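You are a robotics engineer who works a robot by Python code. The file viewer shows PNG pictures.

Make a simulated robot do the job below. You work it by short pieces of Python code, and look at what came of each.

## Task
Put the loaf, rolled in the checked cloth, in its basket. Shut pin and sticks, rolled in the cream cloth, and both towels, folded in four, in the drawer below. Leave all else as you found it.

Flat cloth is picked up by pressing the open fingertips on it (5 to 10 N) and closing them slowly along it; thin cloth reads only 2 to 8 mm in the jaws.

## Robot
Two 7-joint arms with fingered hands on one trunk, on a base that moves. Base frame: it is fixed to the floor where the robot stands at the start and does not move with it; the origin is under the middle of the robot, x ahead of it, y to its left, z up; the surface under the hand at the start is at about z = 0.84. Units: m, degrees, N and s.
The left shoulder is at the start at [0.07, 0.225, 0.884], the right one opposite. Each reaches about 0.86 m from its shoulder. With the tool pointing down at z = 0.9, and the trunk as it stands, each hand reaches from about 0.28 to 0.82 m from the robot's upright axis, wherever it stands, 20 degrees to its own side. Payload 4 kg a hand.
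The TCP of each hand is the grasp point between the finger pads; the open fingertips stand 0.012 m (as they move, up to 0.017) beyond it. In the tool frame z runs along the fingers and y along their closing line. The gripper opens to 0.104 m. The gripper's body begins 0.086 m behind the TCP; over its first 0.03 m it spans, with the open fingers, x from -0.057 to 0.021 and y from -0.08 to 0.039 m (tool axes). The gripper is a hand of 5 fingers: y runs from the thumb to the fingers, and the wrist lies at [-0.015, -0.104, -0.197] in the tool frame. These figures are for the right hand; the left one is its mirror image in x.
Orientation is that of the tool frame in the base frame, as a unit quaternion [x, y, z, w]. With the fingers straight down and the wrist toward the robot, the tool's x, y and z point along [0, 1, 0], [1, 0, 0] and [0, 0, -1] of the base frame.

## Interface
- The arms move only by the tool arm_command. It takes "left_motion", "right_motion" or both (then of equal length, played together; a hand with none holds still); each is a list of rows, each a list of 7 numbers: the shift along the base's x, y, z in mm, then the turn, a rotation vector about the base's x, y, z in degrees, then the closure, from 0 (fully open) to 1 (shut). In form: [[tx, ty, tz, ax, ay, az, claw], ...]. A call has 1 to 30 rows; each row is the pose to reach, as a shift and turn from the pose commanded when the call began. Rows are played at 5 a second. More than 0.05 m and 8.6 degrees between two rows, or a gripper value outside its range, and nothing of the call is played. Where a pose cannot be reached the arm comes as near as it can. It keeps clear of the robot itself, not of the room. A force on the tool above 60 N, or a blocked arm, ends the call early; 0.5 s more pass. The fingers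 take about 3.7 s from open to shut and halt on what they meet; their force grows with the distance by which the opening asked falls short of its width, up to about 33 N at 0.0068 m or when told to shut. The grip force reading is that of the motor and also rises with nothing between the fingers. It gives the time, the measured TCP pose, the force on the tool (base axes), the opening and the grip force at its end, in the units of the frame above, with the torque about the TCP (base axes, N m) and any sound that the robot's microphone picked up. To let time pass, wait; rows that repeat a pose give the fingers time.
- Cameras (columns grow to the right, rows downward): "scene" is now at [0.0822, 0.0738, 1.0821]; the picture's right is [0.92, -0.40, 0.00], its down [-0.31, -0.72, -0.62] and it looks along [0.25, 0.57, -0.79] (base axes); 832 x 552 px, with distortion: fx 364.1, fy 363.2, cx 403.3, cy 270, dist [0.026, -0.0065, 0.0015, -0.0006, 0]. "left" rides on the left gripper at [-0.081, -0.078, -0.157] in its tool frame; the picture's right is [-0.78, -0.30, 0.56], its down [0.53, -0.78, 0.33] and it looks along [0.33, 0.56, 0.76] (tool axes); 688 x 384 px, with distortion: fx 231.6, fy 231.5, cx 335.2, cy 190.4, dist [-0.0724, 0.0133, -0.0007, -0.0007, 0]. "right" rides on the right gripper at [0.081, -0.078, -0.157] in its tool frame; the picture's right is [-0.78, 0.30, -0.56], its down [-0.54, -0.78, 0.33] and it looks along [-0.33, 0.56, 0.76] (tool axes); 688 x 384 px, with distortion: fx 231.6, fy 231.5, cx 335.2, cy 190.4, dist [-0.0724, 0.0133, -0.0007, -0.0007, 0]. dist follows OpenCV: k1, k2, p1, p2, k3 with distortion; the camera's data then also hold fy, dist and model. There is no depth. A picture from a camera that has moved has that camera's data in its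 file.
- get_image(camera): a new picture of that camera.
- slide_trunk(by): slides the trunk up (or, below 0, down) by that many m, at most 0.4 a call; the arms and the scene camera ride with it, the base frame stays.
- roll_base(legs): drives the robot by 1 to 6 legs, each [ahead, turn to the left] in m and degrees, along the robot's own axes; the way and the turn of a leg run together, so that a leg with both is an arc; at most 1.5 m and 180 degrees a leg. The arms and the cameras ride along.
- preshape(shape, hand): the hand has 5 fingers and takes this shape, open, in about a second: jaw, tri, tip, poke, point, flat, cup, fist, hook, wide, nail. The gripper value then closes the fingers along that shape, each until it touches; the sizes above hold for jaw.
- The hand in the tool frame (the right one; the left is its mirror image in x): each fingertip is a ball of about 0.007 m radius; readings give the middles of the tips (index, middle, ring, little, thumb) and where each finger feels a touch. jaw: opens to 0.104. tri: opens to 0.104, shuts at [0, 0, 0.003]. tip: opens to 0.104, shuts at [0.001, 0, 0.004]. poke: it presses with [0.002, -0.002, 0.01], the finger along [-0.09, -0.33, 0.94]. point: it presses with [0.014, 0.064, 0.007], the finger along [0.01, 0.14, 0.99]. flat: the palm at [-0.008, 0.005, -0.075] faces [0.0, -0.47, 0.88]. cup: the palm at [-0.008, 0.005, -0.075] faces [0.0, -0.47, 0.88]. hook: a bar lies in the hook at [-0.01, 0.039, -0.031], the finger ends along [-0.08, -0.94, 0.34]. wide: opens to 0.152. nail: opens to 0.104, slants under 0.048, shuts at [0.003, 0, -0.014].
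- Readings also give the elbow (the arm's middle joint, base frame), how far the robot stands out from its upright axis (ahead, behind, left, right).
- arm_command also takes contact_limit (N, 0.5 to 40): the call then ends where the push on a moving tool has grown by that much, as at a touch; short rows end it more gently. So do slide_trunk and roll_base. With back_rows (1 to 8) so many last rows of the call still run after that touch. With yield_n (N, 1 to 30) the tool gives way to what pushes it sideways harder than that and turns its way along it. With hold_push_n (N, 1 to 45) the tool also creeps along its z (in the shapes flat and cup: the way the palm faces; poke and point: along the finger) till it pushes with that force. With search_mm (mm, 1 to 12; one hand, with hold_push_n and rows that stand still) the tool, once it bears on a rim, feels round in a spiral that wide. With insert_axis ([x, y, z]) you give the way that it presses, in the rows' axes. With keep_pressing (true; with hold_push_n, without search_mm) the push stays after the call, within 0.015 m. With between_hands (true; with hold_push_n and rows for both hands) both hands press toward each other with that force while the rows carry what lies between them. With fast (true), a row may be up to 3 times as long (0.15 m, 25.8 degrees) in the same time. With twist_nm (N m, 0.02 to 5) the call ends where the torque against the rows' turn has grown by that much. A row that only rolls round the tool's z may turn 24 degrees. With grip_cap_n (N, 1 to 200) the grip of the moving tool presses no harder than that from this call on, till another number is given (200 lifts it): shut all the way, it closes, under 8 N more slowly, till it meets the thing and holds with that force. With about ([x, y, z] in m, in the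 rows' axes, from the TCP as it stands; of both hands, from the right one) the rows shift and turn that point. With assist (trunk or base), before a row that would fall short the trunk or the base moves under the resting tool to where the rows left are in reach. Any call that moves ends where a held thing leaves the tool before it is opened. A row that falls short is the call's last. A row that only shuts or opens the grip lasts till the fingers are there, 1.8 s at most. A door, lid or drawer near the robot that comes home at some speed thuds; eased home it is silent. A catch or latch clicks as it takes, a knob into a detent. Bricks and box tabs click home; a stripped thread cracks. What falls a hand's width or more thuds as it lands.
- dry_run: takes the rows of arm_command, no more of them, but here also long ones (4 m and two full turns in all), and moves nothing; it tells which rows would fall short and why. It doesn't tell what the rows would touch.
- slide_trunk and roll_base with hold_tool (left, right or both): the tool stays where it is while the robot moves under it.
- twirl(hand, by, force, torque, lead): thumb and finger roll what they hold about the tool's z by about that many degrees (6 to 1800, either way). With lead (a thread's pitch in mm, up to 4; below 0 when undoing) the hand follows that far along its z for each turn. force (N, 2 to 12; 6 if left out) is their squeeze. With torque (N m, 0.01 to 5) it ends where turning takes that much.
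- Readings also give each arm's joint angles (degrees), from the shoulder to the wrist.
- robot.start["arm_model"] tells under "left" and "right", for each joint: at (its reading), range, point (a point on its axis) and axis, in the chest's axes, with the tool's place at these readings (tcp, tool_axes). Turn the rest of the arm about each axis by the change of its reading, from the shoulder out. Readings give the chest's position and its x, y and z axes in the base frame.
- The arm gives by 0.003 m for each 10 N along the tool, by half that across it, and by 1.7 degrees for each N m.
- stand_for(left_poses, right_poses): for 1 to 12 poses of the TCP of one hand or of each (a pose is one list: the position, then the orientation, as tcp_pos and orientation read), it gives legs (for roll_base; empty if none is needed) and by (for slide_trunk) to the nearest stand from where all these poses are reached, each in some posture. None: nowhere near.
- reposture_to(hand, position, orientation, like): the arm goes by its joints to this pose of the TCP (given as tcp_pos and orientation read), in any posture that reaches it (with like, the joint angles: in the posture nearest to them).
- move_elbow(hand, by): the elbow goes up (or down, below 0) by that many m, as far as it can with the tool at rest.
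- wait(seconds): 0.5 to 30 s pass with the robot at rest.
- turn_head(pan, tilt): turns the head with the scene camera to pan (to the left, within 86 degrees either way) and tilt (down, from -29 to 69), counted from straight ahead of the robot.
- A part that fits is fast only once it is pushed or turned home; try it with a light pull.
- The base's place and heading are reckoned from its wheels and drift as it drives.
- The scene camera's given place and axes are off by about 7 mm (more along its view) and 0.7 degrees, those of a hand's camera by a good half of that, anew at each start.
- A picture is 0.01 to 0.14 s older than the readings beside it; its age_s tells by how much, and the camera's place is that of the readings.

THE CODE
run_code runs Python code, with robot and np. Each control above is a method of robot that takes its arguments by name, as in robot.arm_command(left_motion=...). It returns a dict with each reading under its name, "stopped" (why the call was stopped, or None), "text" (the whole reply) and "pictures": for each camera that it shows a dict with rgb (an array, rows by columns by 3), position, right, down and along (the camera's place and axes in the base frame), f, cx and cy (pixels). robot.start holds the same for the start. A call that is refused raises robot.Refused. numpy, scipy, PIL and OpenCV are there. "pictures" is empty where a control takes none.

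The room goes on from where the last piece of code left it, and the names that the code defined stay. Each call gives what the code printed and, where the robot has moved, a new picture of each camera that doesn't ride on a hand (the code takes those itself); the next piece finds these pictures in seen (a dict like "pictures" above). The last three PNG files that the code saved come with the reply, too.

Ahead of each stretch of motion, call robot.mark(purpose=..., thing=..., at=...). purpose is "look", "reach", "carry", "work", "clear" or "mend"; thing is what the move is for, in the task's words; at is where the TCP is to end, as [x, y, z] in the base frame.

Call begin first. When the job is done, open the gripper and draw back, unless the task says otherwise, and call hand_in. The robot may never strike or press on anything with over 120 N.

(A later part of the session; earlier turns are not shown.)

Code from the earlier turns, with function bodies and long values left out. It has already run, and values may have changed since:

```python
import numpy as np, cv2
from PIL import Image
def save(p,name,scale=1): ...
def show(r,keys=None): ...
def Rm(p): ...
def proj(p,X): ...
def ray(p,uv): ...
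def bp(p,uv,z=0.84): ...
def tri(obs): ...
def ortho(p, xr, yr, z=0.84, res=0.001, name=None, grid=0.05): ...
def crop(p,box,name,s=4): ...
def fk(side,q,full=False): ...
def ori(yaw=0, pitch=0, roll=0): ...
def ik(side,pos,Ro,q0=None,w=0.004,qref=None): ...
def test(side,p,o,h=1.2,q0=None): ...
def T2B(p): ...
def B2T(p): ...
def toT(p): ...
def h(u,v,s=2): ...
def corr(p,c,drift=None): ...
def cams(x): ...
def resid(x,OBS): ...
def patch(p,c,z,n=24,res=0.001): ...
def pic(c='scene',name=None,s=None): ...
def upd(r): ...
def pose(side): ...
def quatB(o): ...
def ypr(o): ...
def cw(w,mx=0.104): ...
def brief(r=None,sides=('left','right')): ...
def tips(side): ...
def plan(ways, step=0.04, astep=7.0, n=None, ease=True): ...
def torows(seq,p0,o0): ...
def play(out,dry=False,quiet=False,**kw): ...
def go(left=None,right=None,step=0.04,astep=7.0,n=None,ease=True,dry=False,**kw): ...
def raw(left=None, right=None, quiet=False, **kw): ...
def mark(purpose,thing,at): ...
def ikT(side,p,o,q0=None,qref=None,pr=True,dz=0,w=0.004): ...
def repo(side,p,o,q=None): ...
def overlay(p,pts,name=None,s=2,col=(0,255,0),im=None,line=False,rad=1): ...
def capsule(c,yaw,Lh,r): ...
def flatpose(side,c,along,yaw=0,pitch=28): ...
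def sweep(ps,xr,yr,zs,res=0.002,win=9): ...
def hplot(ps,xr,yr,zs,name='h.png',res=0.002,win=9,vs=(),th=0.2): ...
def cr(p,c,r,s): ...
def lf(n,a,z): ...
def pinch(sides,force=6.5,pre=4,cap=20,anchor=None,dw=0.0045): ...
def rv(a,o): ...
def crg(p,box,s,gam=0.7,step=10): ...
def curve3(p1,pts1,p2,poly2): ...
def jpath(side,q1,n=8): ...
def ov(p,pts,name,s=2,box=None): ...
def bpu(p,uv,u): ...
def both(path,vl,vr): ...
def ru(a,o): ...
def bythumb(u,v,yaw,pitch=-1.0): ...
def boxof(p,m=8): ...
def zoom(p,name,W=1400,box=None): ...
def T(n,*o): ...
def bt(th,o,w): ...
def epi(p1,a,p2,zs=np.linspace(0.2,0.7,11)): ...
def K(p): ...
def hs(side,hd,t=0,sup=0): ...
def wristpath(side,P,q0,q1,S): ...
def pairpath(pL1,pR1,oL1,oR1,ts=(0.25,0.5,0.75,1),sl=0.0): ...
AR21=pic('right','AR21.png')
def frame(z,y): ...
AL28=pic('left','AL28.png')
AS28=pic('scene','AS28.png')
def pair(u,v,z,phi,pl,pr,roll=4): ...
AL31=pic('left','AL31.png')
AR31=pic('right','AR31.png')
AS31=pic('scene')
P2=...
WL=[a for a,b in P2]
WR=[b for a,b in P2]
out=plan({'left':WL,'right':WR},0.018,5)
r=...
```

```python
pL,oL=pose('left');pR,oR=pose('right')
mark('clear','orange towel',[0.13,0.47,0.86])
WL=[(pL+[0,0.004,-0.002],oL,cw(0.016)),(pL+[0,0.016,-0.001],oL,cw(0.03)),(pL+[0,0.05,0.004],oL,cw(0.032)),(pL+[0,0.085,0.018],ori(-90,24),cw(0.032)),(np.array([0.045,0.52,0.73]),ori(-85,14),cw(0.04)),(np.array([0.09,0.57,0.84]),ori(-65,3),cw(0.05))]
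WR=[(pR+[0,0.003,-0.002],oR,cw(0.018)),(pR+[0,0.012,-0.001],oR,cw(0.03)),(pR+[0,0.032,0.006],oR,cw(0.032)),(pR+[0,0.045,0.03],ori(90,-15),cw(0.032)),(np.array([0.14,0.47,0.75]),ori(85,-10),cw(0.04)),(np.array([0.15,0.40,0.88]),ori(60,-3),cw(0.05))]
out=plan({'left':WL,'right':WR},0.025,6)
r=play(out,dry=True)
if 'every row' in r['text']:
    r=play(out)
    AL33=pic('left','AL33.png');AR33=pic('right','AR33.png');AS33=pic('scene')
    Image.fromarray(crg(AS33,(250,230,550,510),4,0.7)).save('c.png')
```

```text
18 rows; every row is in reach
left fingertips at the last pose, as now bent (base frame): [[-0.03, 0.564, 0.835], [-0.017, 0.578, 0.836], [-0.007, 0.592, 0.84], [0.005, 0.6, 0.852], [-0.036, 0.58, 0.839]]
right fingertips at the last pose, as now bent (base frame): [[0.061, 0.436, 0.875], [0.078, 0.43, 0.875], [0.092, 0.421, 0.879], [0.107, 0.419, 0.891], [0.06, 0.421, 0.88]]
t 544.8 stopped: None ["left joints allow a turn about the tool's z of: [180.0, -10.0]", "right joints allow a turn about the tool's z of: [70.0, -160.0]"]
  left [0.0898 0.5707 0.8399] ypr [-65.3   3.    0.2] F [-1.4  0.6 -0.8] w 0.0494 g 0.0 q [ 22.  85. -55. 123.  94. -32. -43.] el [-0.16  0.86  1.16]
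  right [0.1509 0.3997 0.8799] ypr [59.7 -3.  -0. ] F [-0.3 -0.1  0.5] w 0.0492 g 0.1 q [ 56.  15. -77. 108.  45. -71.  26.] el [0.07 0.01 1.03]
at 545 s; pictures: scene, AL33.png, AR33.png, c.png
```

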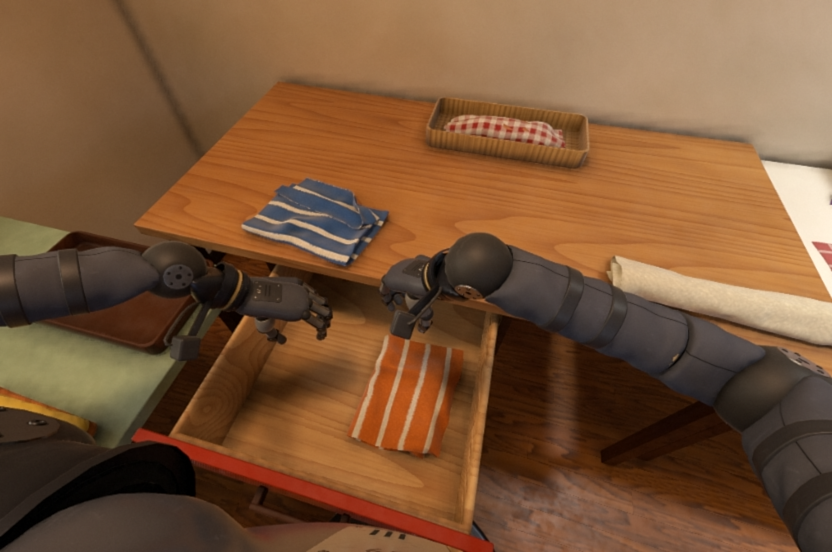

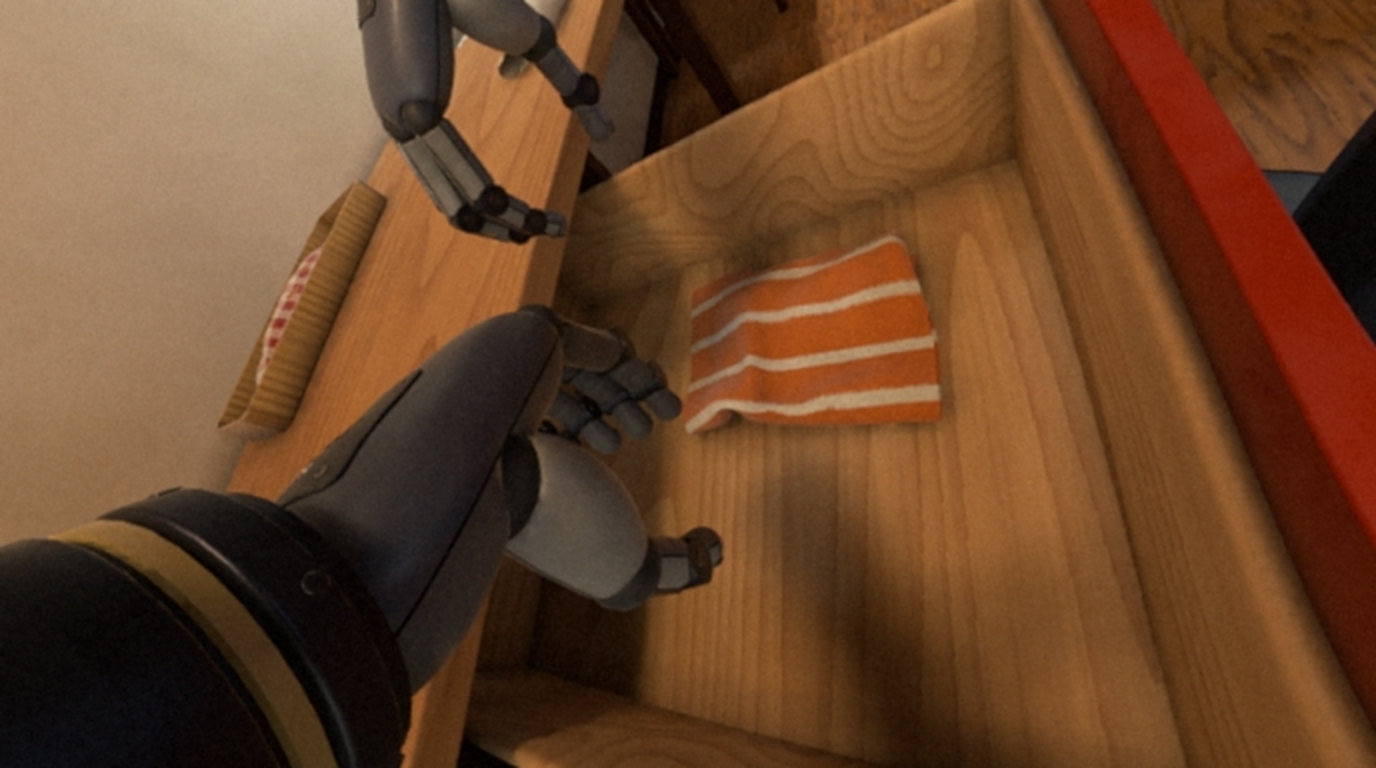

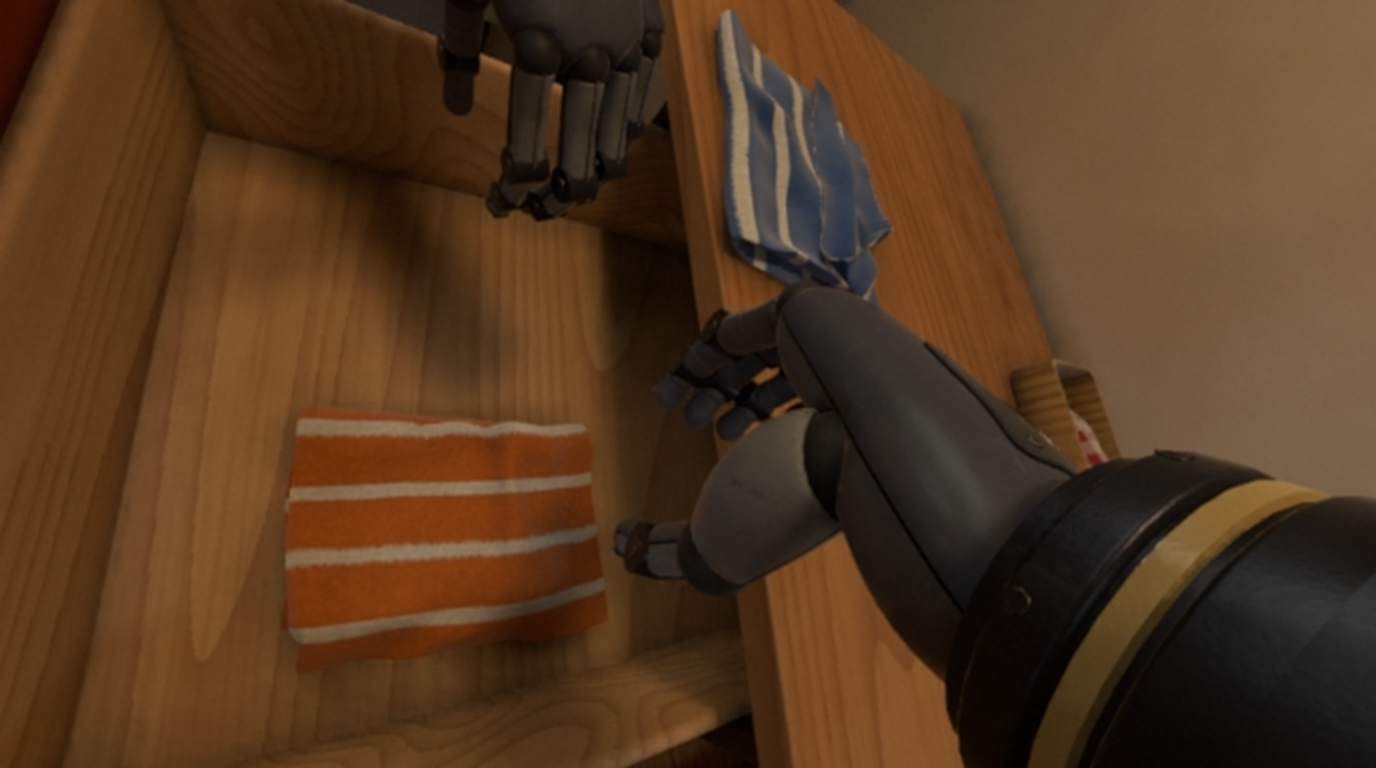

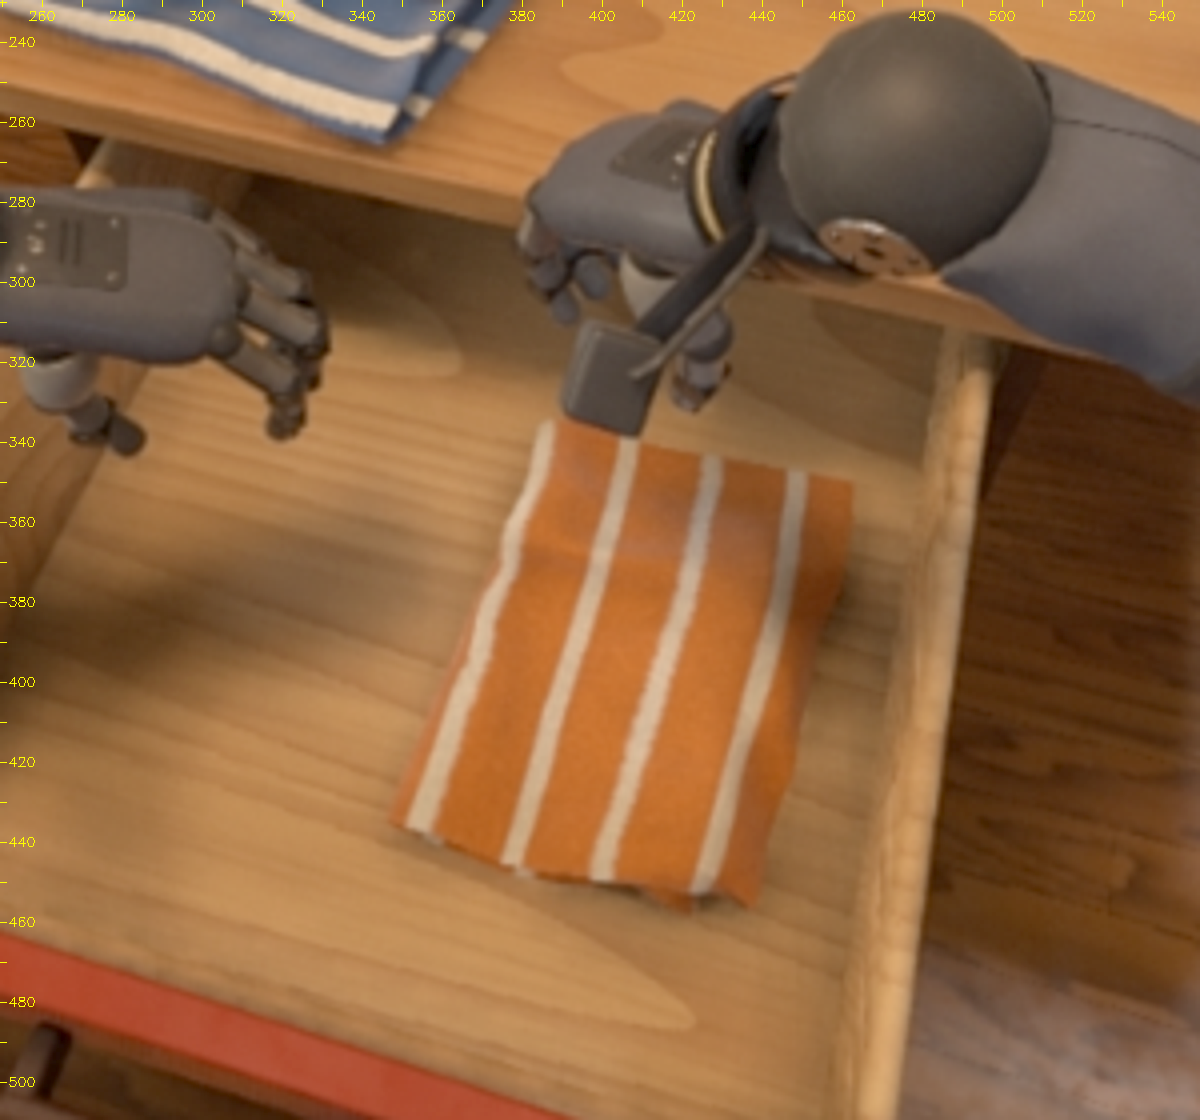

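```python
T('near spine',(AS33,(347.5,435)),(AR33,h(300,409)),(AL33,h(941,420)))
T('far spine',(AS33,(385,335)),(AR33,h(587,425)),(AL33,h(688,432)))
T('far free',(AS33,(462.5,350)),(AR33,h(608,621)))
T('near free',(AS33,(438,456)),(AR33,h(298,674)))
T('ridge s5',(AR33,h(512,487)),(AL33,h(750,358)))
ortho(AS33,(-0.12,0.40),(0.2,0.8),0.628,0.0007,'a.png')
ortho(AS33,(0.2,0.55),(0.45,0.88),0.852,0.0004,'b.png')
Image.fromarray(crg(AR31,(440,20,560,200),6,0.6)).save('c.png')
```

```text
near spine [0.0025 0.4865 0.6142] [0.0014 0.0037 0.0029]
far spine [0.231  0.4742 0.6243] [0.0011 0.001  0.0001]
far free [0.2347 0.2933 0.6317] [0.001 0.001]
near free [0.01   0.3031 0.6297] [0.0001 0.0001]
ridge s5 [0.1523 0.4161 0.6441] [0.0011 0.0011]
at 545 s; pictures: a.png, b.png, c.png
```

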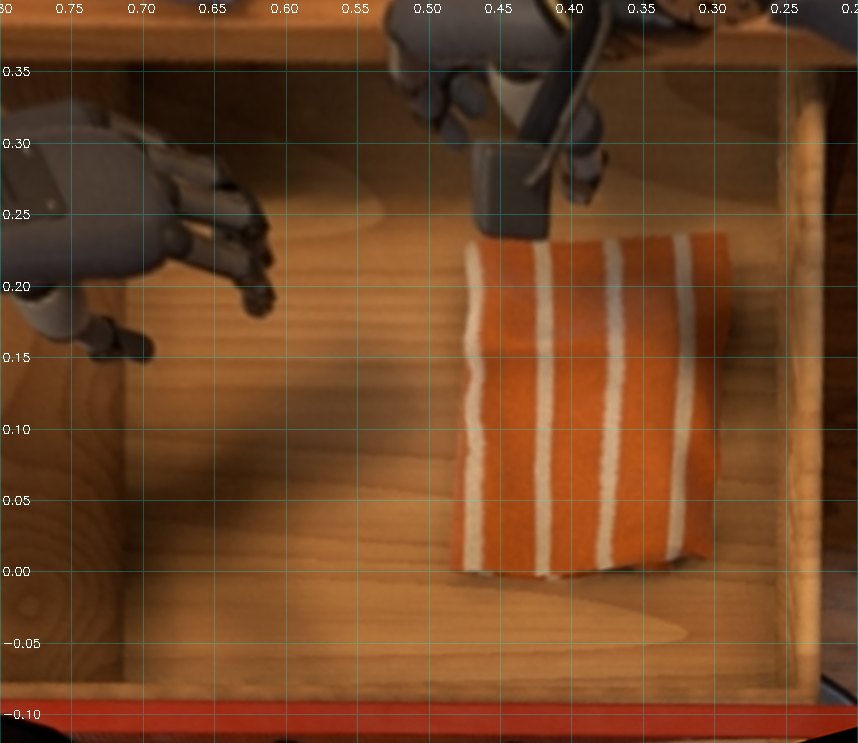

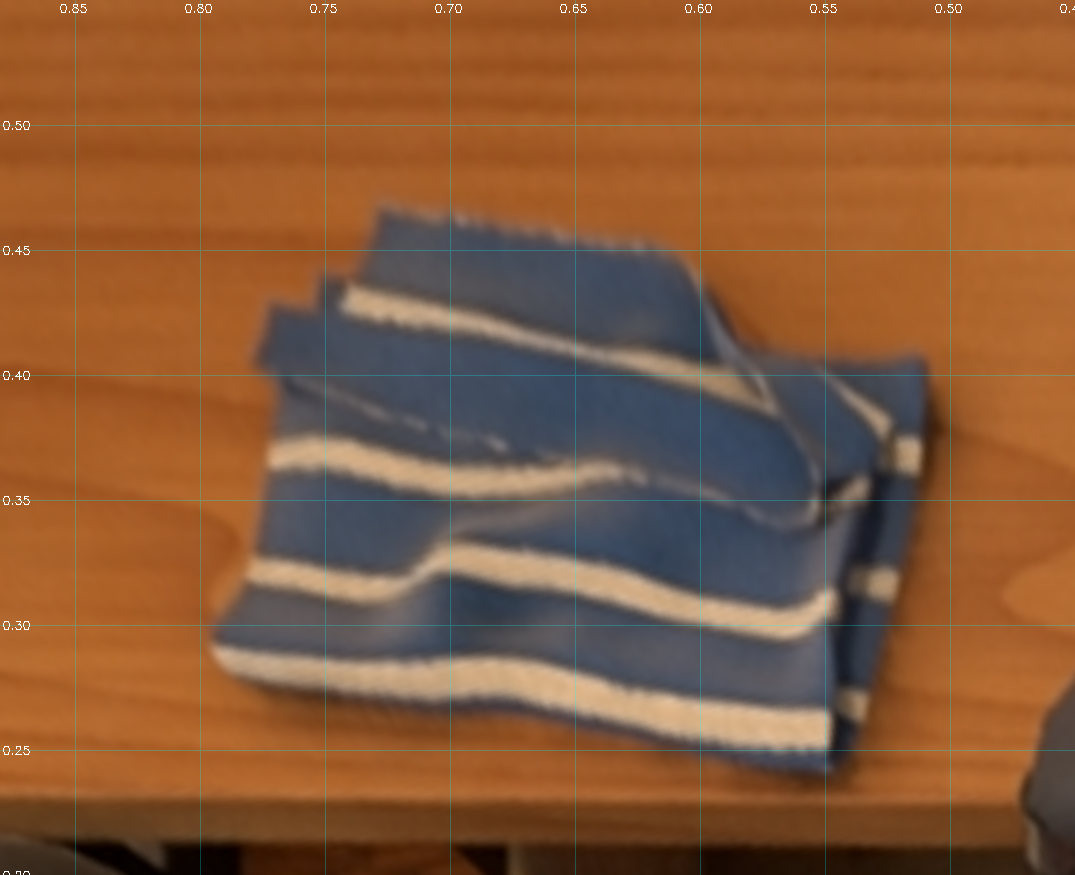

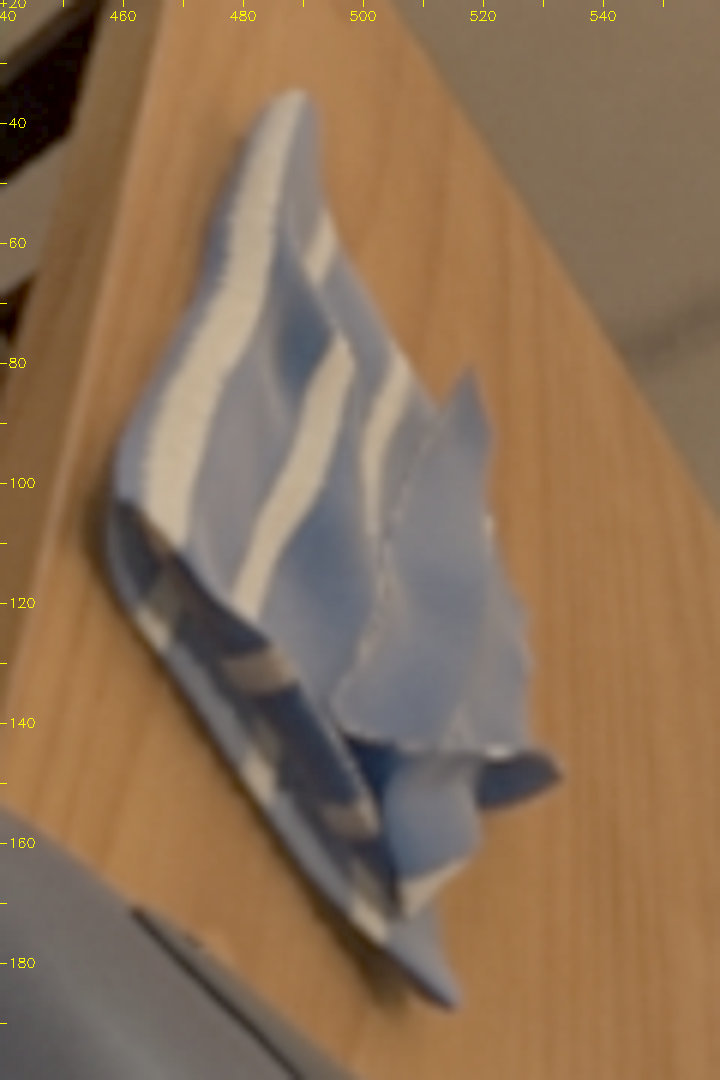

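```python
oLb=ori(-20,2.5,-7);oRb=ori(0,2.5,7);w0=0.046
thL=np.array([0.268,0.748,0.850]);thR=np.array([0.243,0.587,0.850])
aL=bt(thL+[0,0,0.05],oLb,w0);aR=bt(thR+[0,0,0.05],oRb,w0)
WL=[(np.array([0.19,0.66,0.895]),ori(-40,3,-4),cw(w0)),aL];WR=[(np.array([0.205,0.50,0.905]),ori(28,0,4),cw(w0)),aR]
r=go(left=WL+[bt(thL,oLb,w0)],right=WR+[bt(thR,oRb,w0)],dry=True)
if 'every row' in r['text']:
    mark('reach','blue towel',bt(thR,oRb,w0)[0])
    r=go(left=WL,right=WR)
    AL34=pic('left','AL34.png');AR34=pic('right','AR34.png');AS34=pic('scene')
```

```text
13 rows; right hand would fall short: row 10, 11, 12, 13 (row 10: the arm would meet the robot's body; short by 0.019 m and 6.0 degrees; no clear posture reaches the last pose from here; it does with the tool turned by [15.0, 3.0, 1.0] degrees about the base axes; with assist the robot looks for a place from which the rows are in reach)
left fingertips at the last pose, as now bent (base frame): [[0.168, 0.773, 0.853], [0.17, 0.789, 0.85], [0.172, 0.807, 0.852], [0.176, 0.822, 0.863], [0.104, 0.787, 0.85]]
right fingertips at the last pose, as now bent (base frame): [[0.175, 0.644, 0.852], [0.179, 0.627, 0.85], [0.182, 0.61, 0.852], [0.188, 0.596, 0.862], [0.114, 0.625, 0.85]]
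at 545 s; pictures: scene
```

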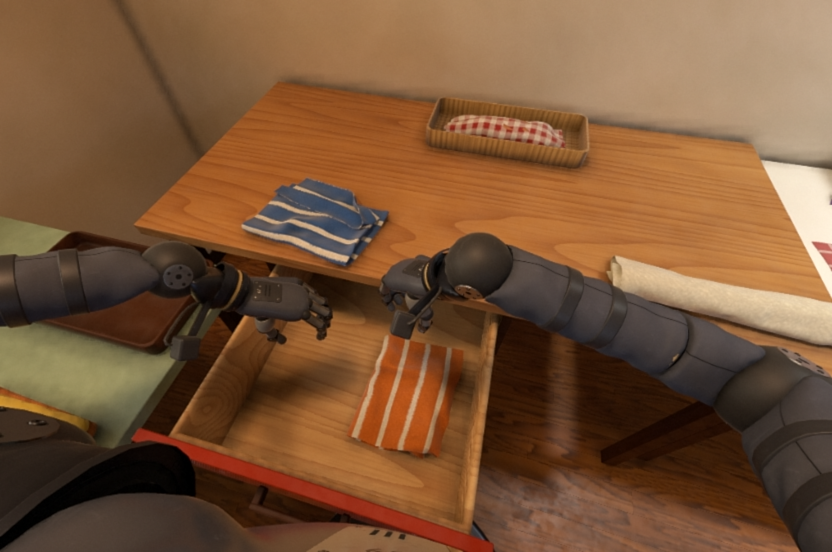

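```python
for yw,rl in ((15,10),(25,8),(25,12),(35,8)):
    oRb=ori(yw,2.5,rl);aR=bt(thR+[0,0,0.05],oRb,w0)
    WR=[(np.array([0.205,0.50,0.905]),ori(40,0,4),cw(w0)),aR]
    print(yw,rl);r=robot.dry_run(right_motion=torows(plan({'right':WR+[bt(thR,oRb,w0),(bt(thR,oRb,w0)[0]+[0,0,0.2],oRb)]})['right'],*pose('right')));print(r['text'].split('\n')[0])
print(robot.stand_for(left_poses=[list(T2B(bt(thL,oLb,w0)[0]))+list(quatB(oLb))],right_poses=[list(T2B(bt(thR,ori(0,2.5,7),w0)[0]))+list(quatB(ori(0,2.5,7)))])['text'])
```

```text
15 10
right hand would fall short: row 11, 12, 13, 14, 15, 16, 17, 18, 19, 20, 22 (row 11: the arm would meet the robot's body; short by 0.008 m and 4.0 degrees; the last pose is in reach with the trunk moved by 0.05 m; with assist the robot looks for a place from which the rows are in reach)
25 8
right hand would fall short: row 10, 11, 12, 13, 14, 15, 16, 17, 18 (row 10: the arm would meet the robot's body; short by 0.008 m and 2.0 degrees; another posture of the arm reaches the last pose; with assist the robot looks for a place from which the rows are in reach)
25 12
right hand would fall short: row 11, 12, 13, 14, 15, 16 (row 11: the arm would meet the robot's body; short by 0.005 m and 0.0 degrees; another posture of the arm reaches the last pose; with assist the robot looks for a place from which the rows are in reach)
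35 8
right hand would fall short: row 10, 11, 12, 13, 14, 15, 16, 17 (row 10: the arm would meet the robot's body; short by 0.004 m and 0.0 degrees; another posture of the arm reaches the last pose; with assist the robot looks for a place from which the rows are in reach)
legs: [[0.0, 45.0], [0.1061, 0.0], [0.0, -45.0]]
by: 0.0
at 545 s; pictures: scene
```

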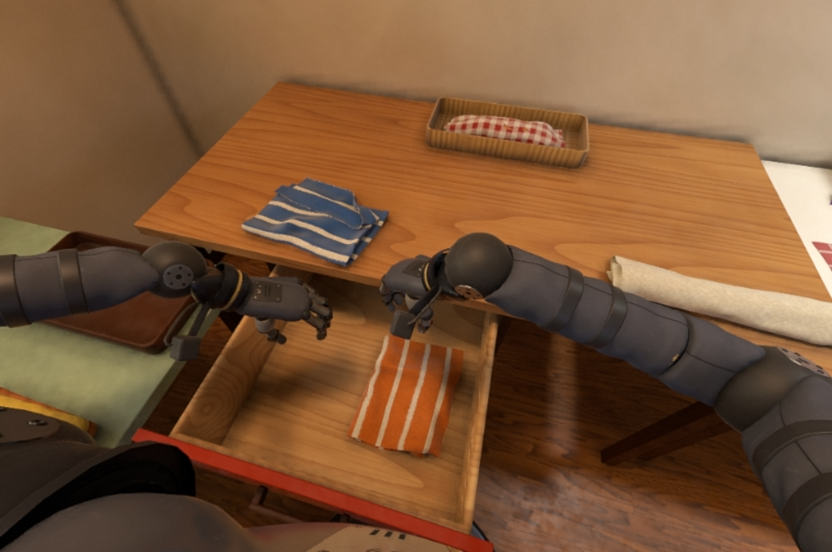

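```python
mark('reach','blue towel',[0.273,0.587,0.853])
r=upd(robot.roll_base(legs=[[0,20]]));brief(r);print(r['robot x, y, heading'],B2T(r['chest position']))
AS35=pic('scene','AS35.png')
ortho(AS35,(0.2,0.55),(0.45,0.88),0.852,0.0004,'b.png')
oRb=ori(0,2.5,7);aR=bt(thR+[0,0,0.05],oRb,w0)
WL=[(np.array([0.17,0.72,0.90]),ori(-30,3,-4),cw(w0)),aL];WR=[(np.array([0.20,0.565,0.905]),ori(35,0,4),cw(w0)),aR]
r=go(left=WL+[bt(thL,oLb,w0)],right=WR+[bt(thR,oRb,w0)],dry=True)
```

```text
t 546.7 stopped: None []
  left [-0.0187  0.6742  0.8404] ypr [-46.    3.1   0.2] F [-0.7  2.3  0.9] w 0.0494 g 0.1 q [ 22.  85. -55. 123.  95. -32. -43.] el [-0.35  0.86  1.16]
  right [0.0954 0.5334 0.8804] ypr [79. -3.  0.] F [-0.   0.3  0.1] w 0.0492 g 0.0 q [ 56.  15. -77. 108.  45. -71.  26.] el [0.15 0.14 1.03]
[-0.3264, 0.2406, 30.8] [-0.2673  0.3049  1.2032]
16 rows; every row is in reach
left fingertips at the last pose, as now bent (base frame): [[0.168, 0.773, 0.852], [0.17, 0.789, 0.85], [0.172, 0.807, 0.852], [0.176, 0.822, 0.863], [0.104, 0.787, 0.85]]
right fingertips at the last pose, as now bent (base frame): [[0.175, 0.643, 0.852], [0.179, 0.627, 0.85], [0.182, 0.61, 0.852], [0.188, 0.595, 0.862], [0.114, 0.624, 0.85]]
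at 547 s; pictures: scene, AS35.png, b.png
```

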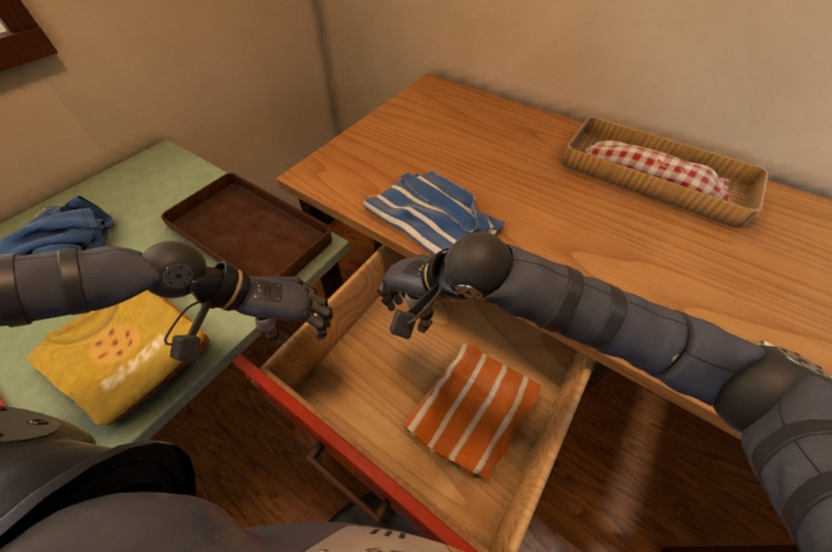

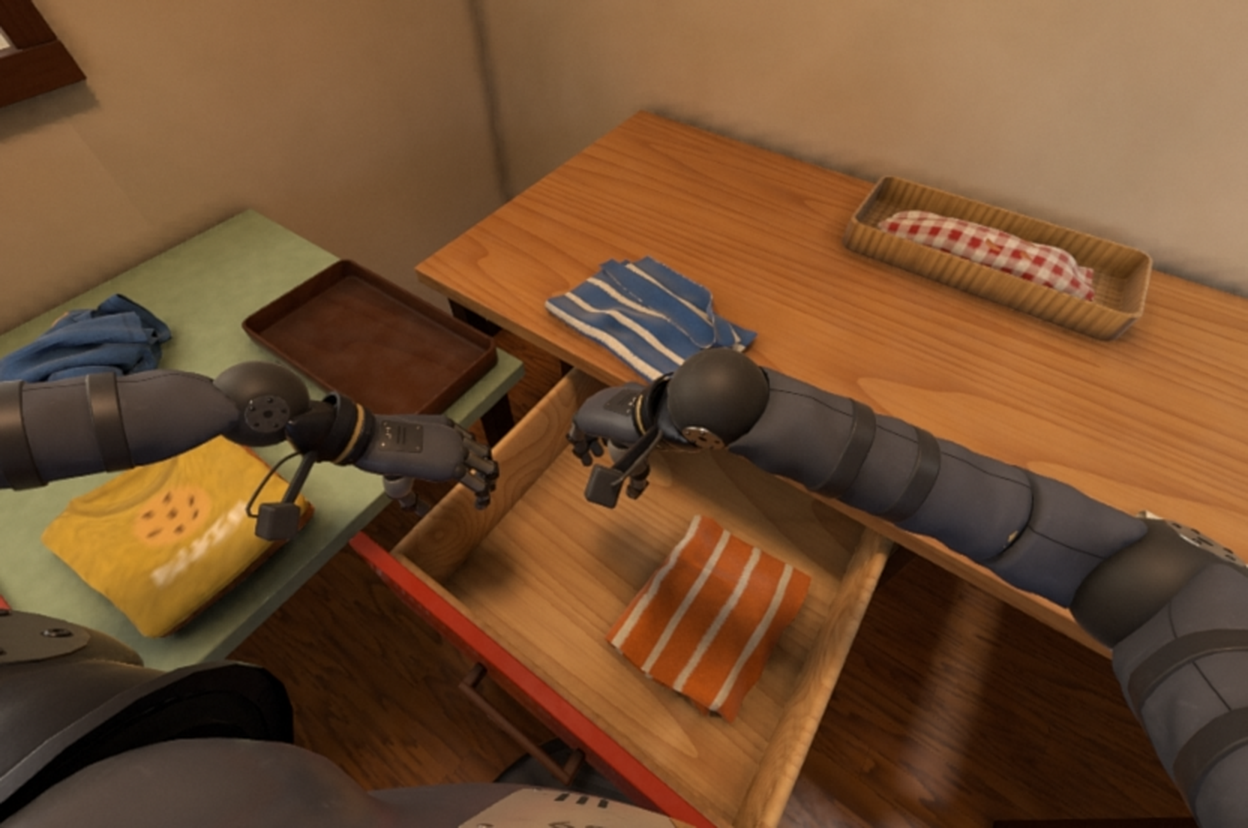

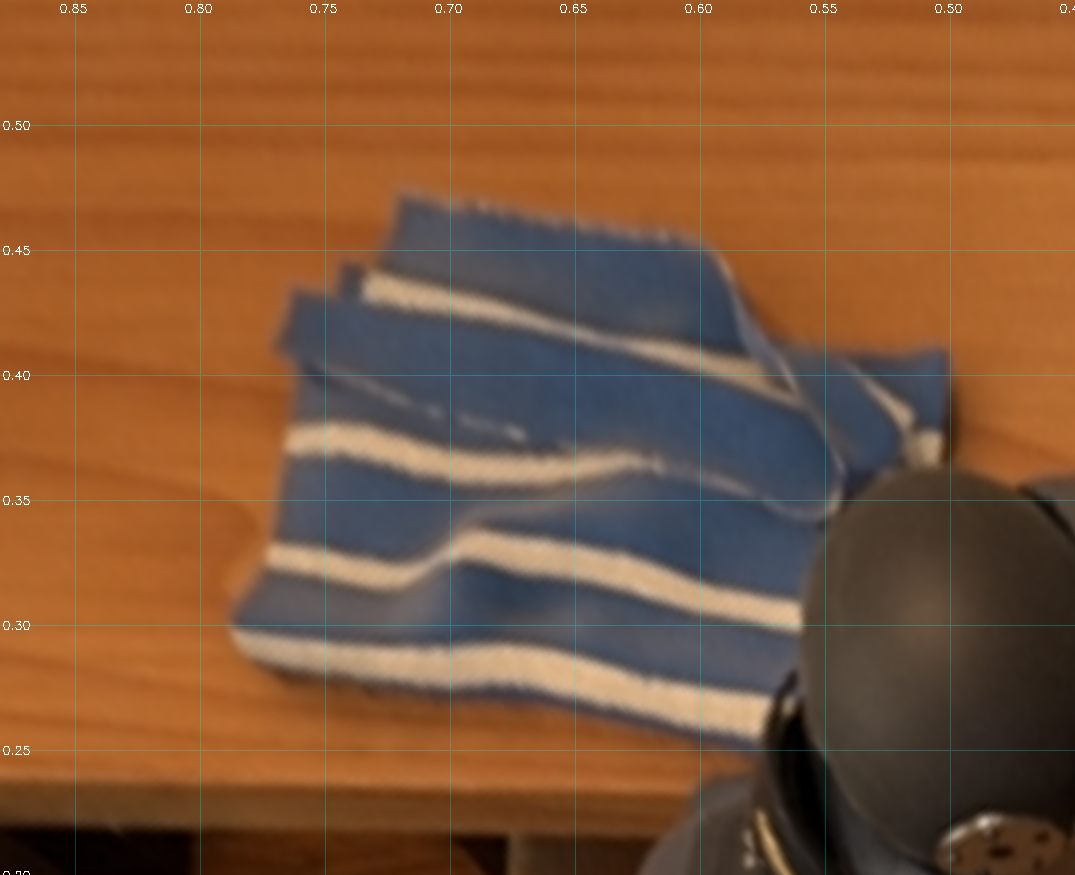

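```python
thL=np.array([0.274,0.740,0.850]);thR=np.array([0.248,0.580,0.850])
aL=bt(thL+[0,0,0.045],oLb,w0);aR=bt(thR+[0,0,0.045],oRb,w0)
WL=[(np.array([0.17,0.72,0.90]),ori(-30,3,-4),cw(w0)),aL];WR=[(np.array([0.20,0.56,0.905]),ori(35,0,4),cw(w0)),aR]
r=go(left=WL,right=WR)
AL36=pic('left','AL36.png');AR36=pic('right','AR36.png');AS36=pic('scene')
```

```text
t 550.1 stopped: None ["left joints allow a turn about the tool's z of: [40.0, -140.0]", "right joints allow a turn about the tool's z of: [40.0, -140.0]"]
  left [0.3033 0.7292 0.8989] ypr [-19.9   2.3  -7.2] F [-1.3  1.5 -0.5] w 0.0463 g 0.0 q [ 60.  36. -53.  64.  81. -60. -22.] el [-0.1   0.79  1.07]
  right [0.2786 0.5791 0.899 ] ypr [0.1 2.6 7. ] F [-0.4 -0.7 -0.4] w 0.0468 g 0.1 q [ 58.  -2. -68.  76.  14. -91.  84.] el [0.13 0.24 1.04]
at 550 s; pictures: scene, AL36.png, AR36.png
```

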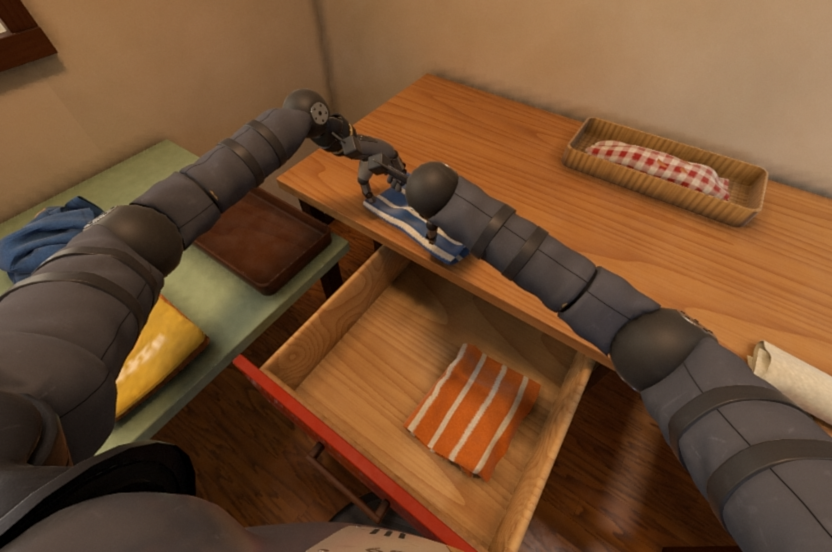

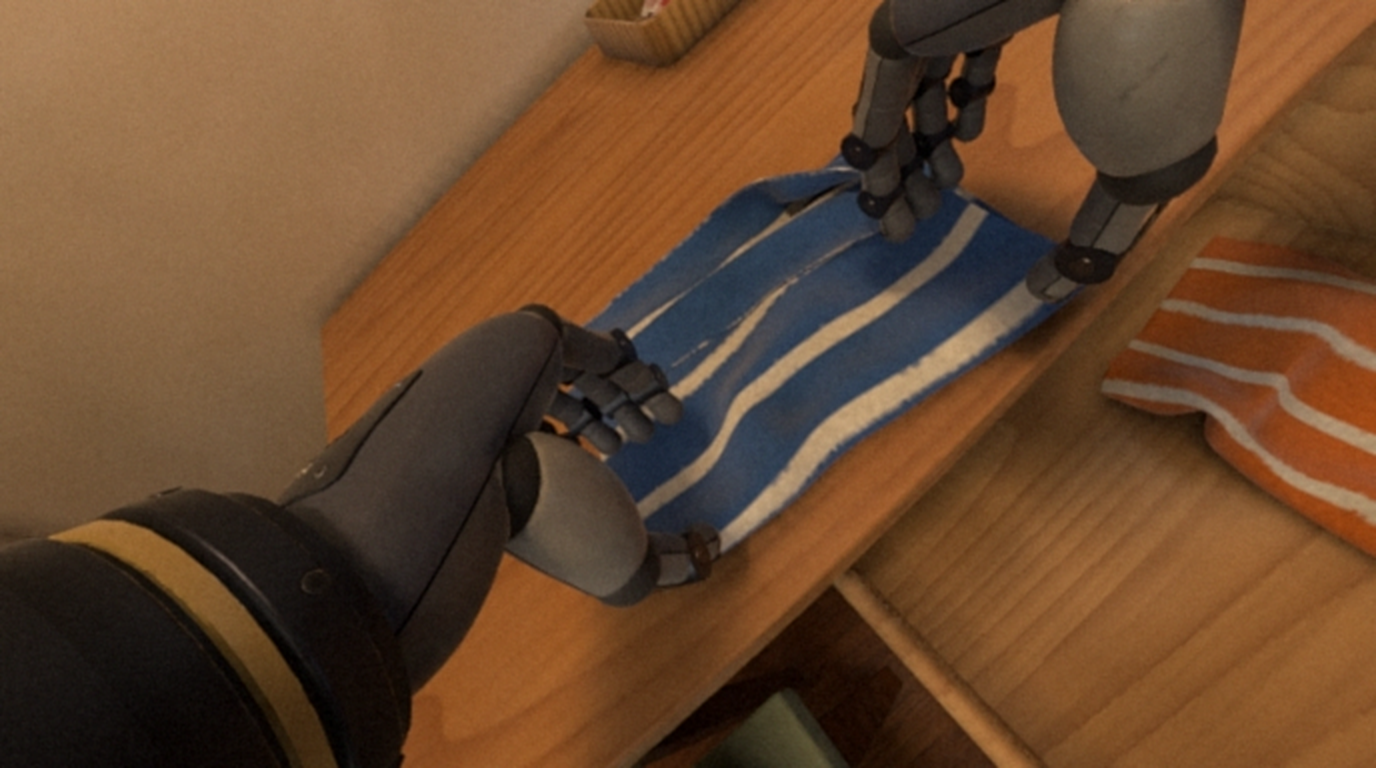

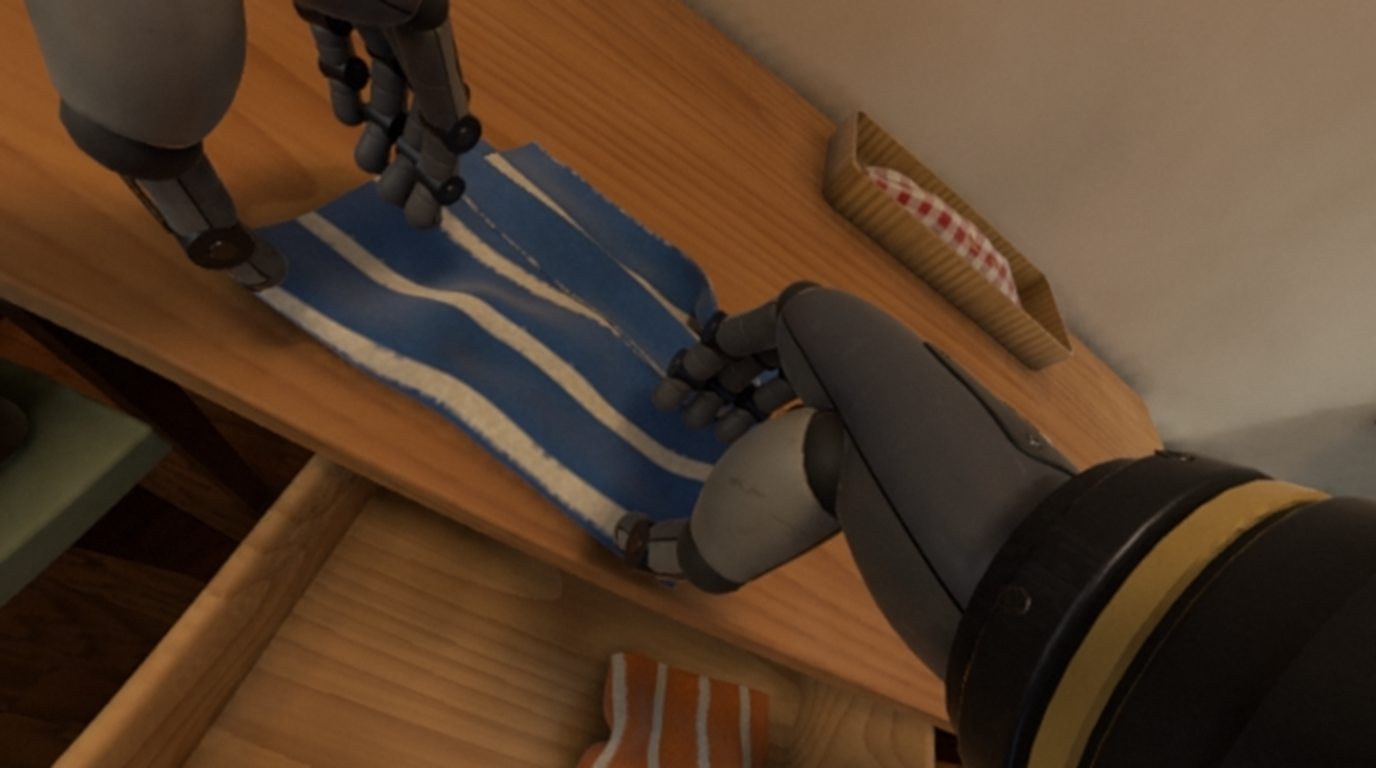

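```python
Lp=[(725,552),(780,512),(835,462),(900,415),(960,378),(1020,335),(1060,308)]
Rp=[(258,297),(330,350),(400,393),(450,420),(520,478),(580,525),(615,555)]
for z in (0.848,0.856):
    print(z,np.round(bp(AL36,[h(*x) for x in Lp],z)[:,:2],3).tolist());print(z,np.round(bp(AR36,[h(*x) for x in Rp],z)[:,:2],3).tolist())
ortho(AL36,(0.2,0.40),(0.5,0.85),0.85,0.0003,'a.png',grid=0.025);ortho(AR36,(0.2,0.40),(0.5,0.85),0.85,0.0003,'b.png',grid=0.025);
T('wall left top outer',(AR36,h(315,456)),(AL36,h(833,582)))
```

```text
0.848 [[0.281, 0.746], [0.276, 0.714], [0.274, 0.679], [0.268, 0.643], [0.26, 0.613], [0.253, 0.581], [0.249, 0.561]]
0.848 [[0.284, 0.76], [0.278, 0.723], [0.275, 0.689], [0.274, 0.664], [0.264, 0.625], [0.256, 0.591], [0.25, 0.57]]
0.856 [[0.278, 0.744], [0.273, 0.713], [0.272, 0.68], [0.265, 0.645], [0.258, 0.616], [0.252, 0.586], [0.247, 0.566]]
0.856 [[0.281, 0.755], [0.275, 0.72], [0.272, 0.687], [0.271, 0.664], [0.261, 0.625], [0.254, 0.592], [0.248, 0.572]]
wall left top outer [0.2535 0.7249 0.7607] [0.0003 0.0003]
at 550 s; pictures: a.png, b.png
```

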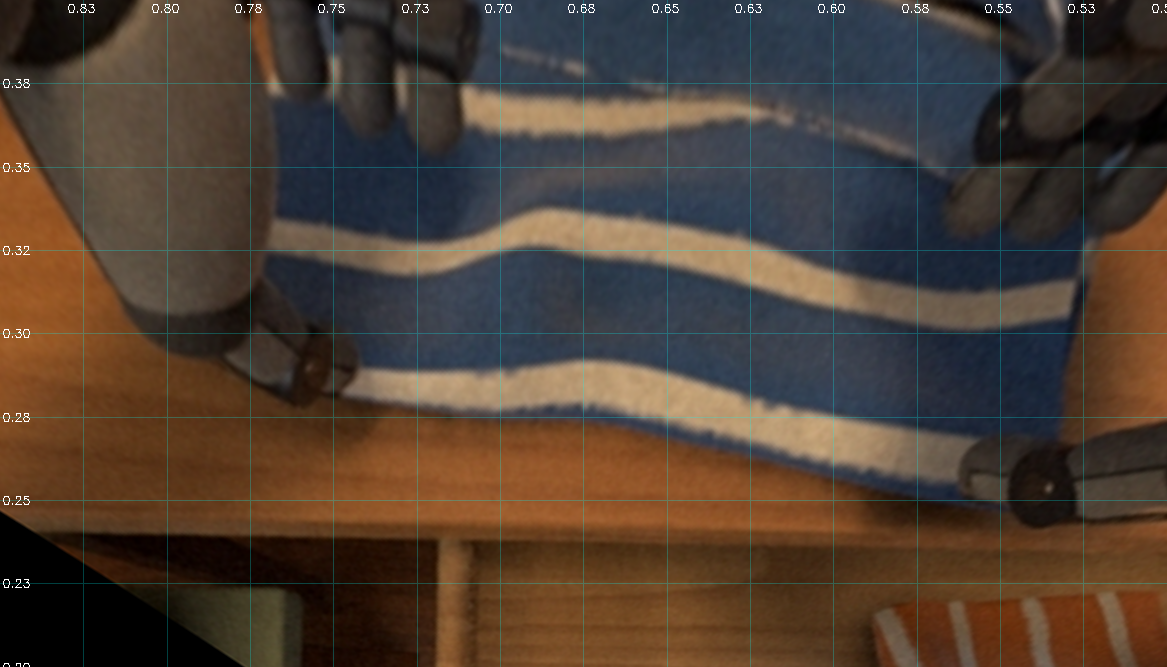

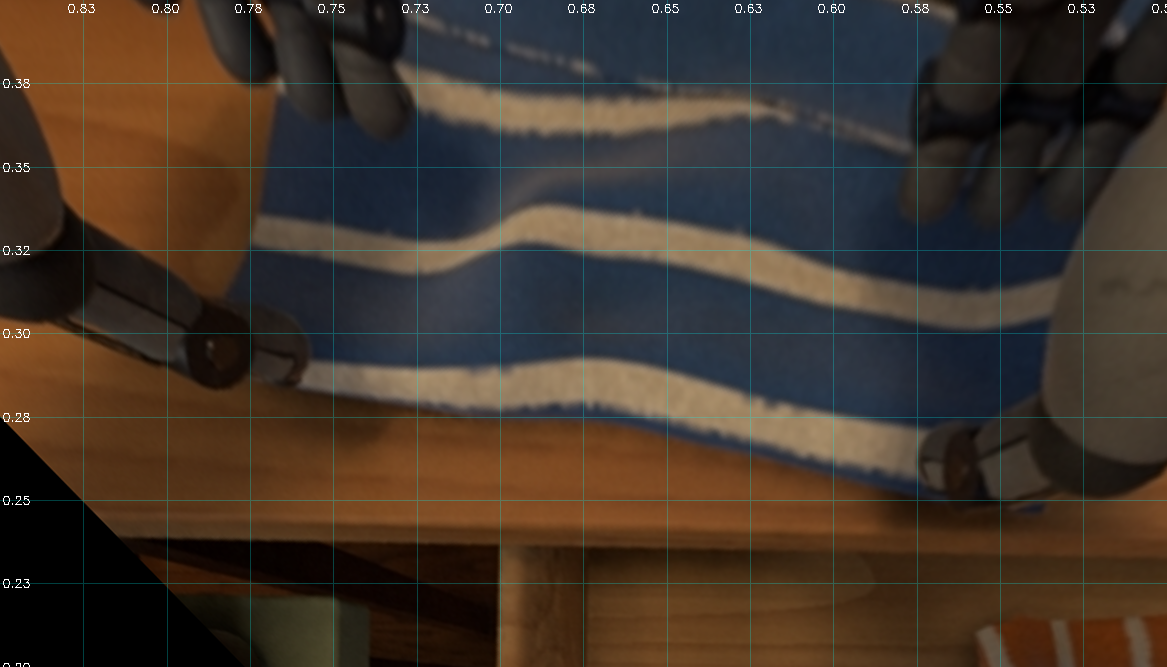

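```python
w0=0.042
thL=np.array([0.271,0.742,0.8525]);thR=np.array([0.244,0.578,0.8525])
r=go(left=[bt(thL+[-0.002,0,0.02],oLb,w0),bt(thL,oLb,w0)],right=[bt(thR+[-0.002,0,0.02],oRb,w0),bt(thR,oRb,w0)],step=0.015)
print(np.round(tips('left'),4),np.round(tips('right'),4))
mark('work','blue towel',pose('right')[0])
r=pinch(('left','right'),force=6.5,cap=20,anchor={'left':-1,'right':-1})
AL37=pic('left');AR37=pic('right')
Image.fromarray(crg(AL37,(250,40,640,330),3,0.6)).save('a.png');Image.fromarray(crg(AR37,(40,40,430,330),3,0.6)).save('b.png')
```

```text
t 551.6 stopped: None ["left joints allow a turn about the tool's z of: [40.0, -140.0]", "right joints allow a turn about the tool's z of: [40.0, -140.0]"]
  left [0.2977 0.7336 0.8572] ypr [-20.    2.6  -6.7] F [0.3 3.2 2. ] w 0.043 g 0.0 q [ 56.  35. -52.  62.  81. -56. -26.] el [-0.11  0.78  1.06]
  right [0.2727 0.5775 0.857 ] ypr [0.2 2.7 6.9] F [-0.1 -0.7  1.2] w 0.0418 g 0.0 q [ 56.  -2. -71.  74.  12. -87.  87.] el [0.12 0.23 1.02]
[[0.3219 0.718  0.8551]
 [0.3279 0.7337 0.8531]
 [0.3349 0.7493 0.8558]
 [0.3414 0.7641 0.8661]
 [0.271  0.743  0.8525]] [[0.3009 0.5835 0.8556]
 [0.3004 0.5676 0.8531]
 [0.3021 0.5501 0.8542]
 [0.3028 0.5345 0.8655]
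 [0.2437 0.5781 0.8517]]
t 555.9 stopped: None ['left_mean force: [-2.74, 0.97, 5.92]', 'right_mean force: [0.88, -0.33, 8.85]', "left joints allow a turn about the tool's z of: [30.0, -130.0]", "right joints allow a turn about the tool's z of: [30.0, -130.0]"]
  left [0.3132 0.7261 0.8548] ypr [-20.1   3.   -6.4] F [-2.1  1.6  6.5] w 0.007 g 19.6 q [ 57.  32. -52.  58.  80. -55. -27.] el [-0.09  0.77  1.06]
  right [0.2887 0.5787 0.8555] ypr [-0.3  2.5  7.2] F [ 2.  -0.   9.2] w 0.0 g 3.5 q [ 56.  -2. -70.  70.  13. -84.  86.] el [0.12 0.24 1.03]
at 556 s; pictures: scene, a.png, b.png
```

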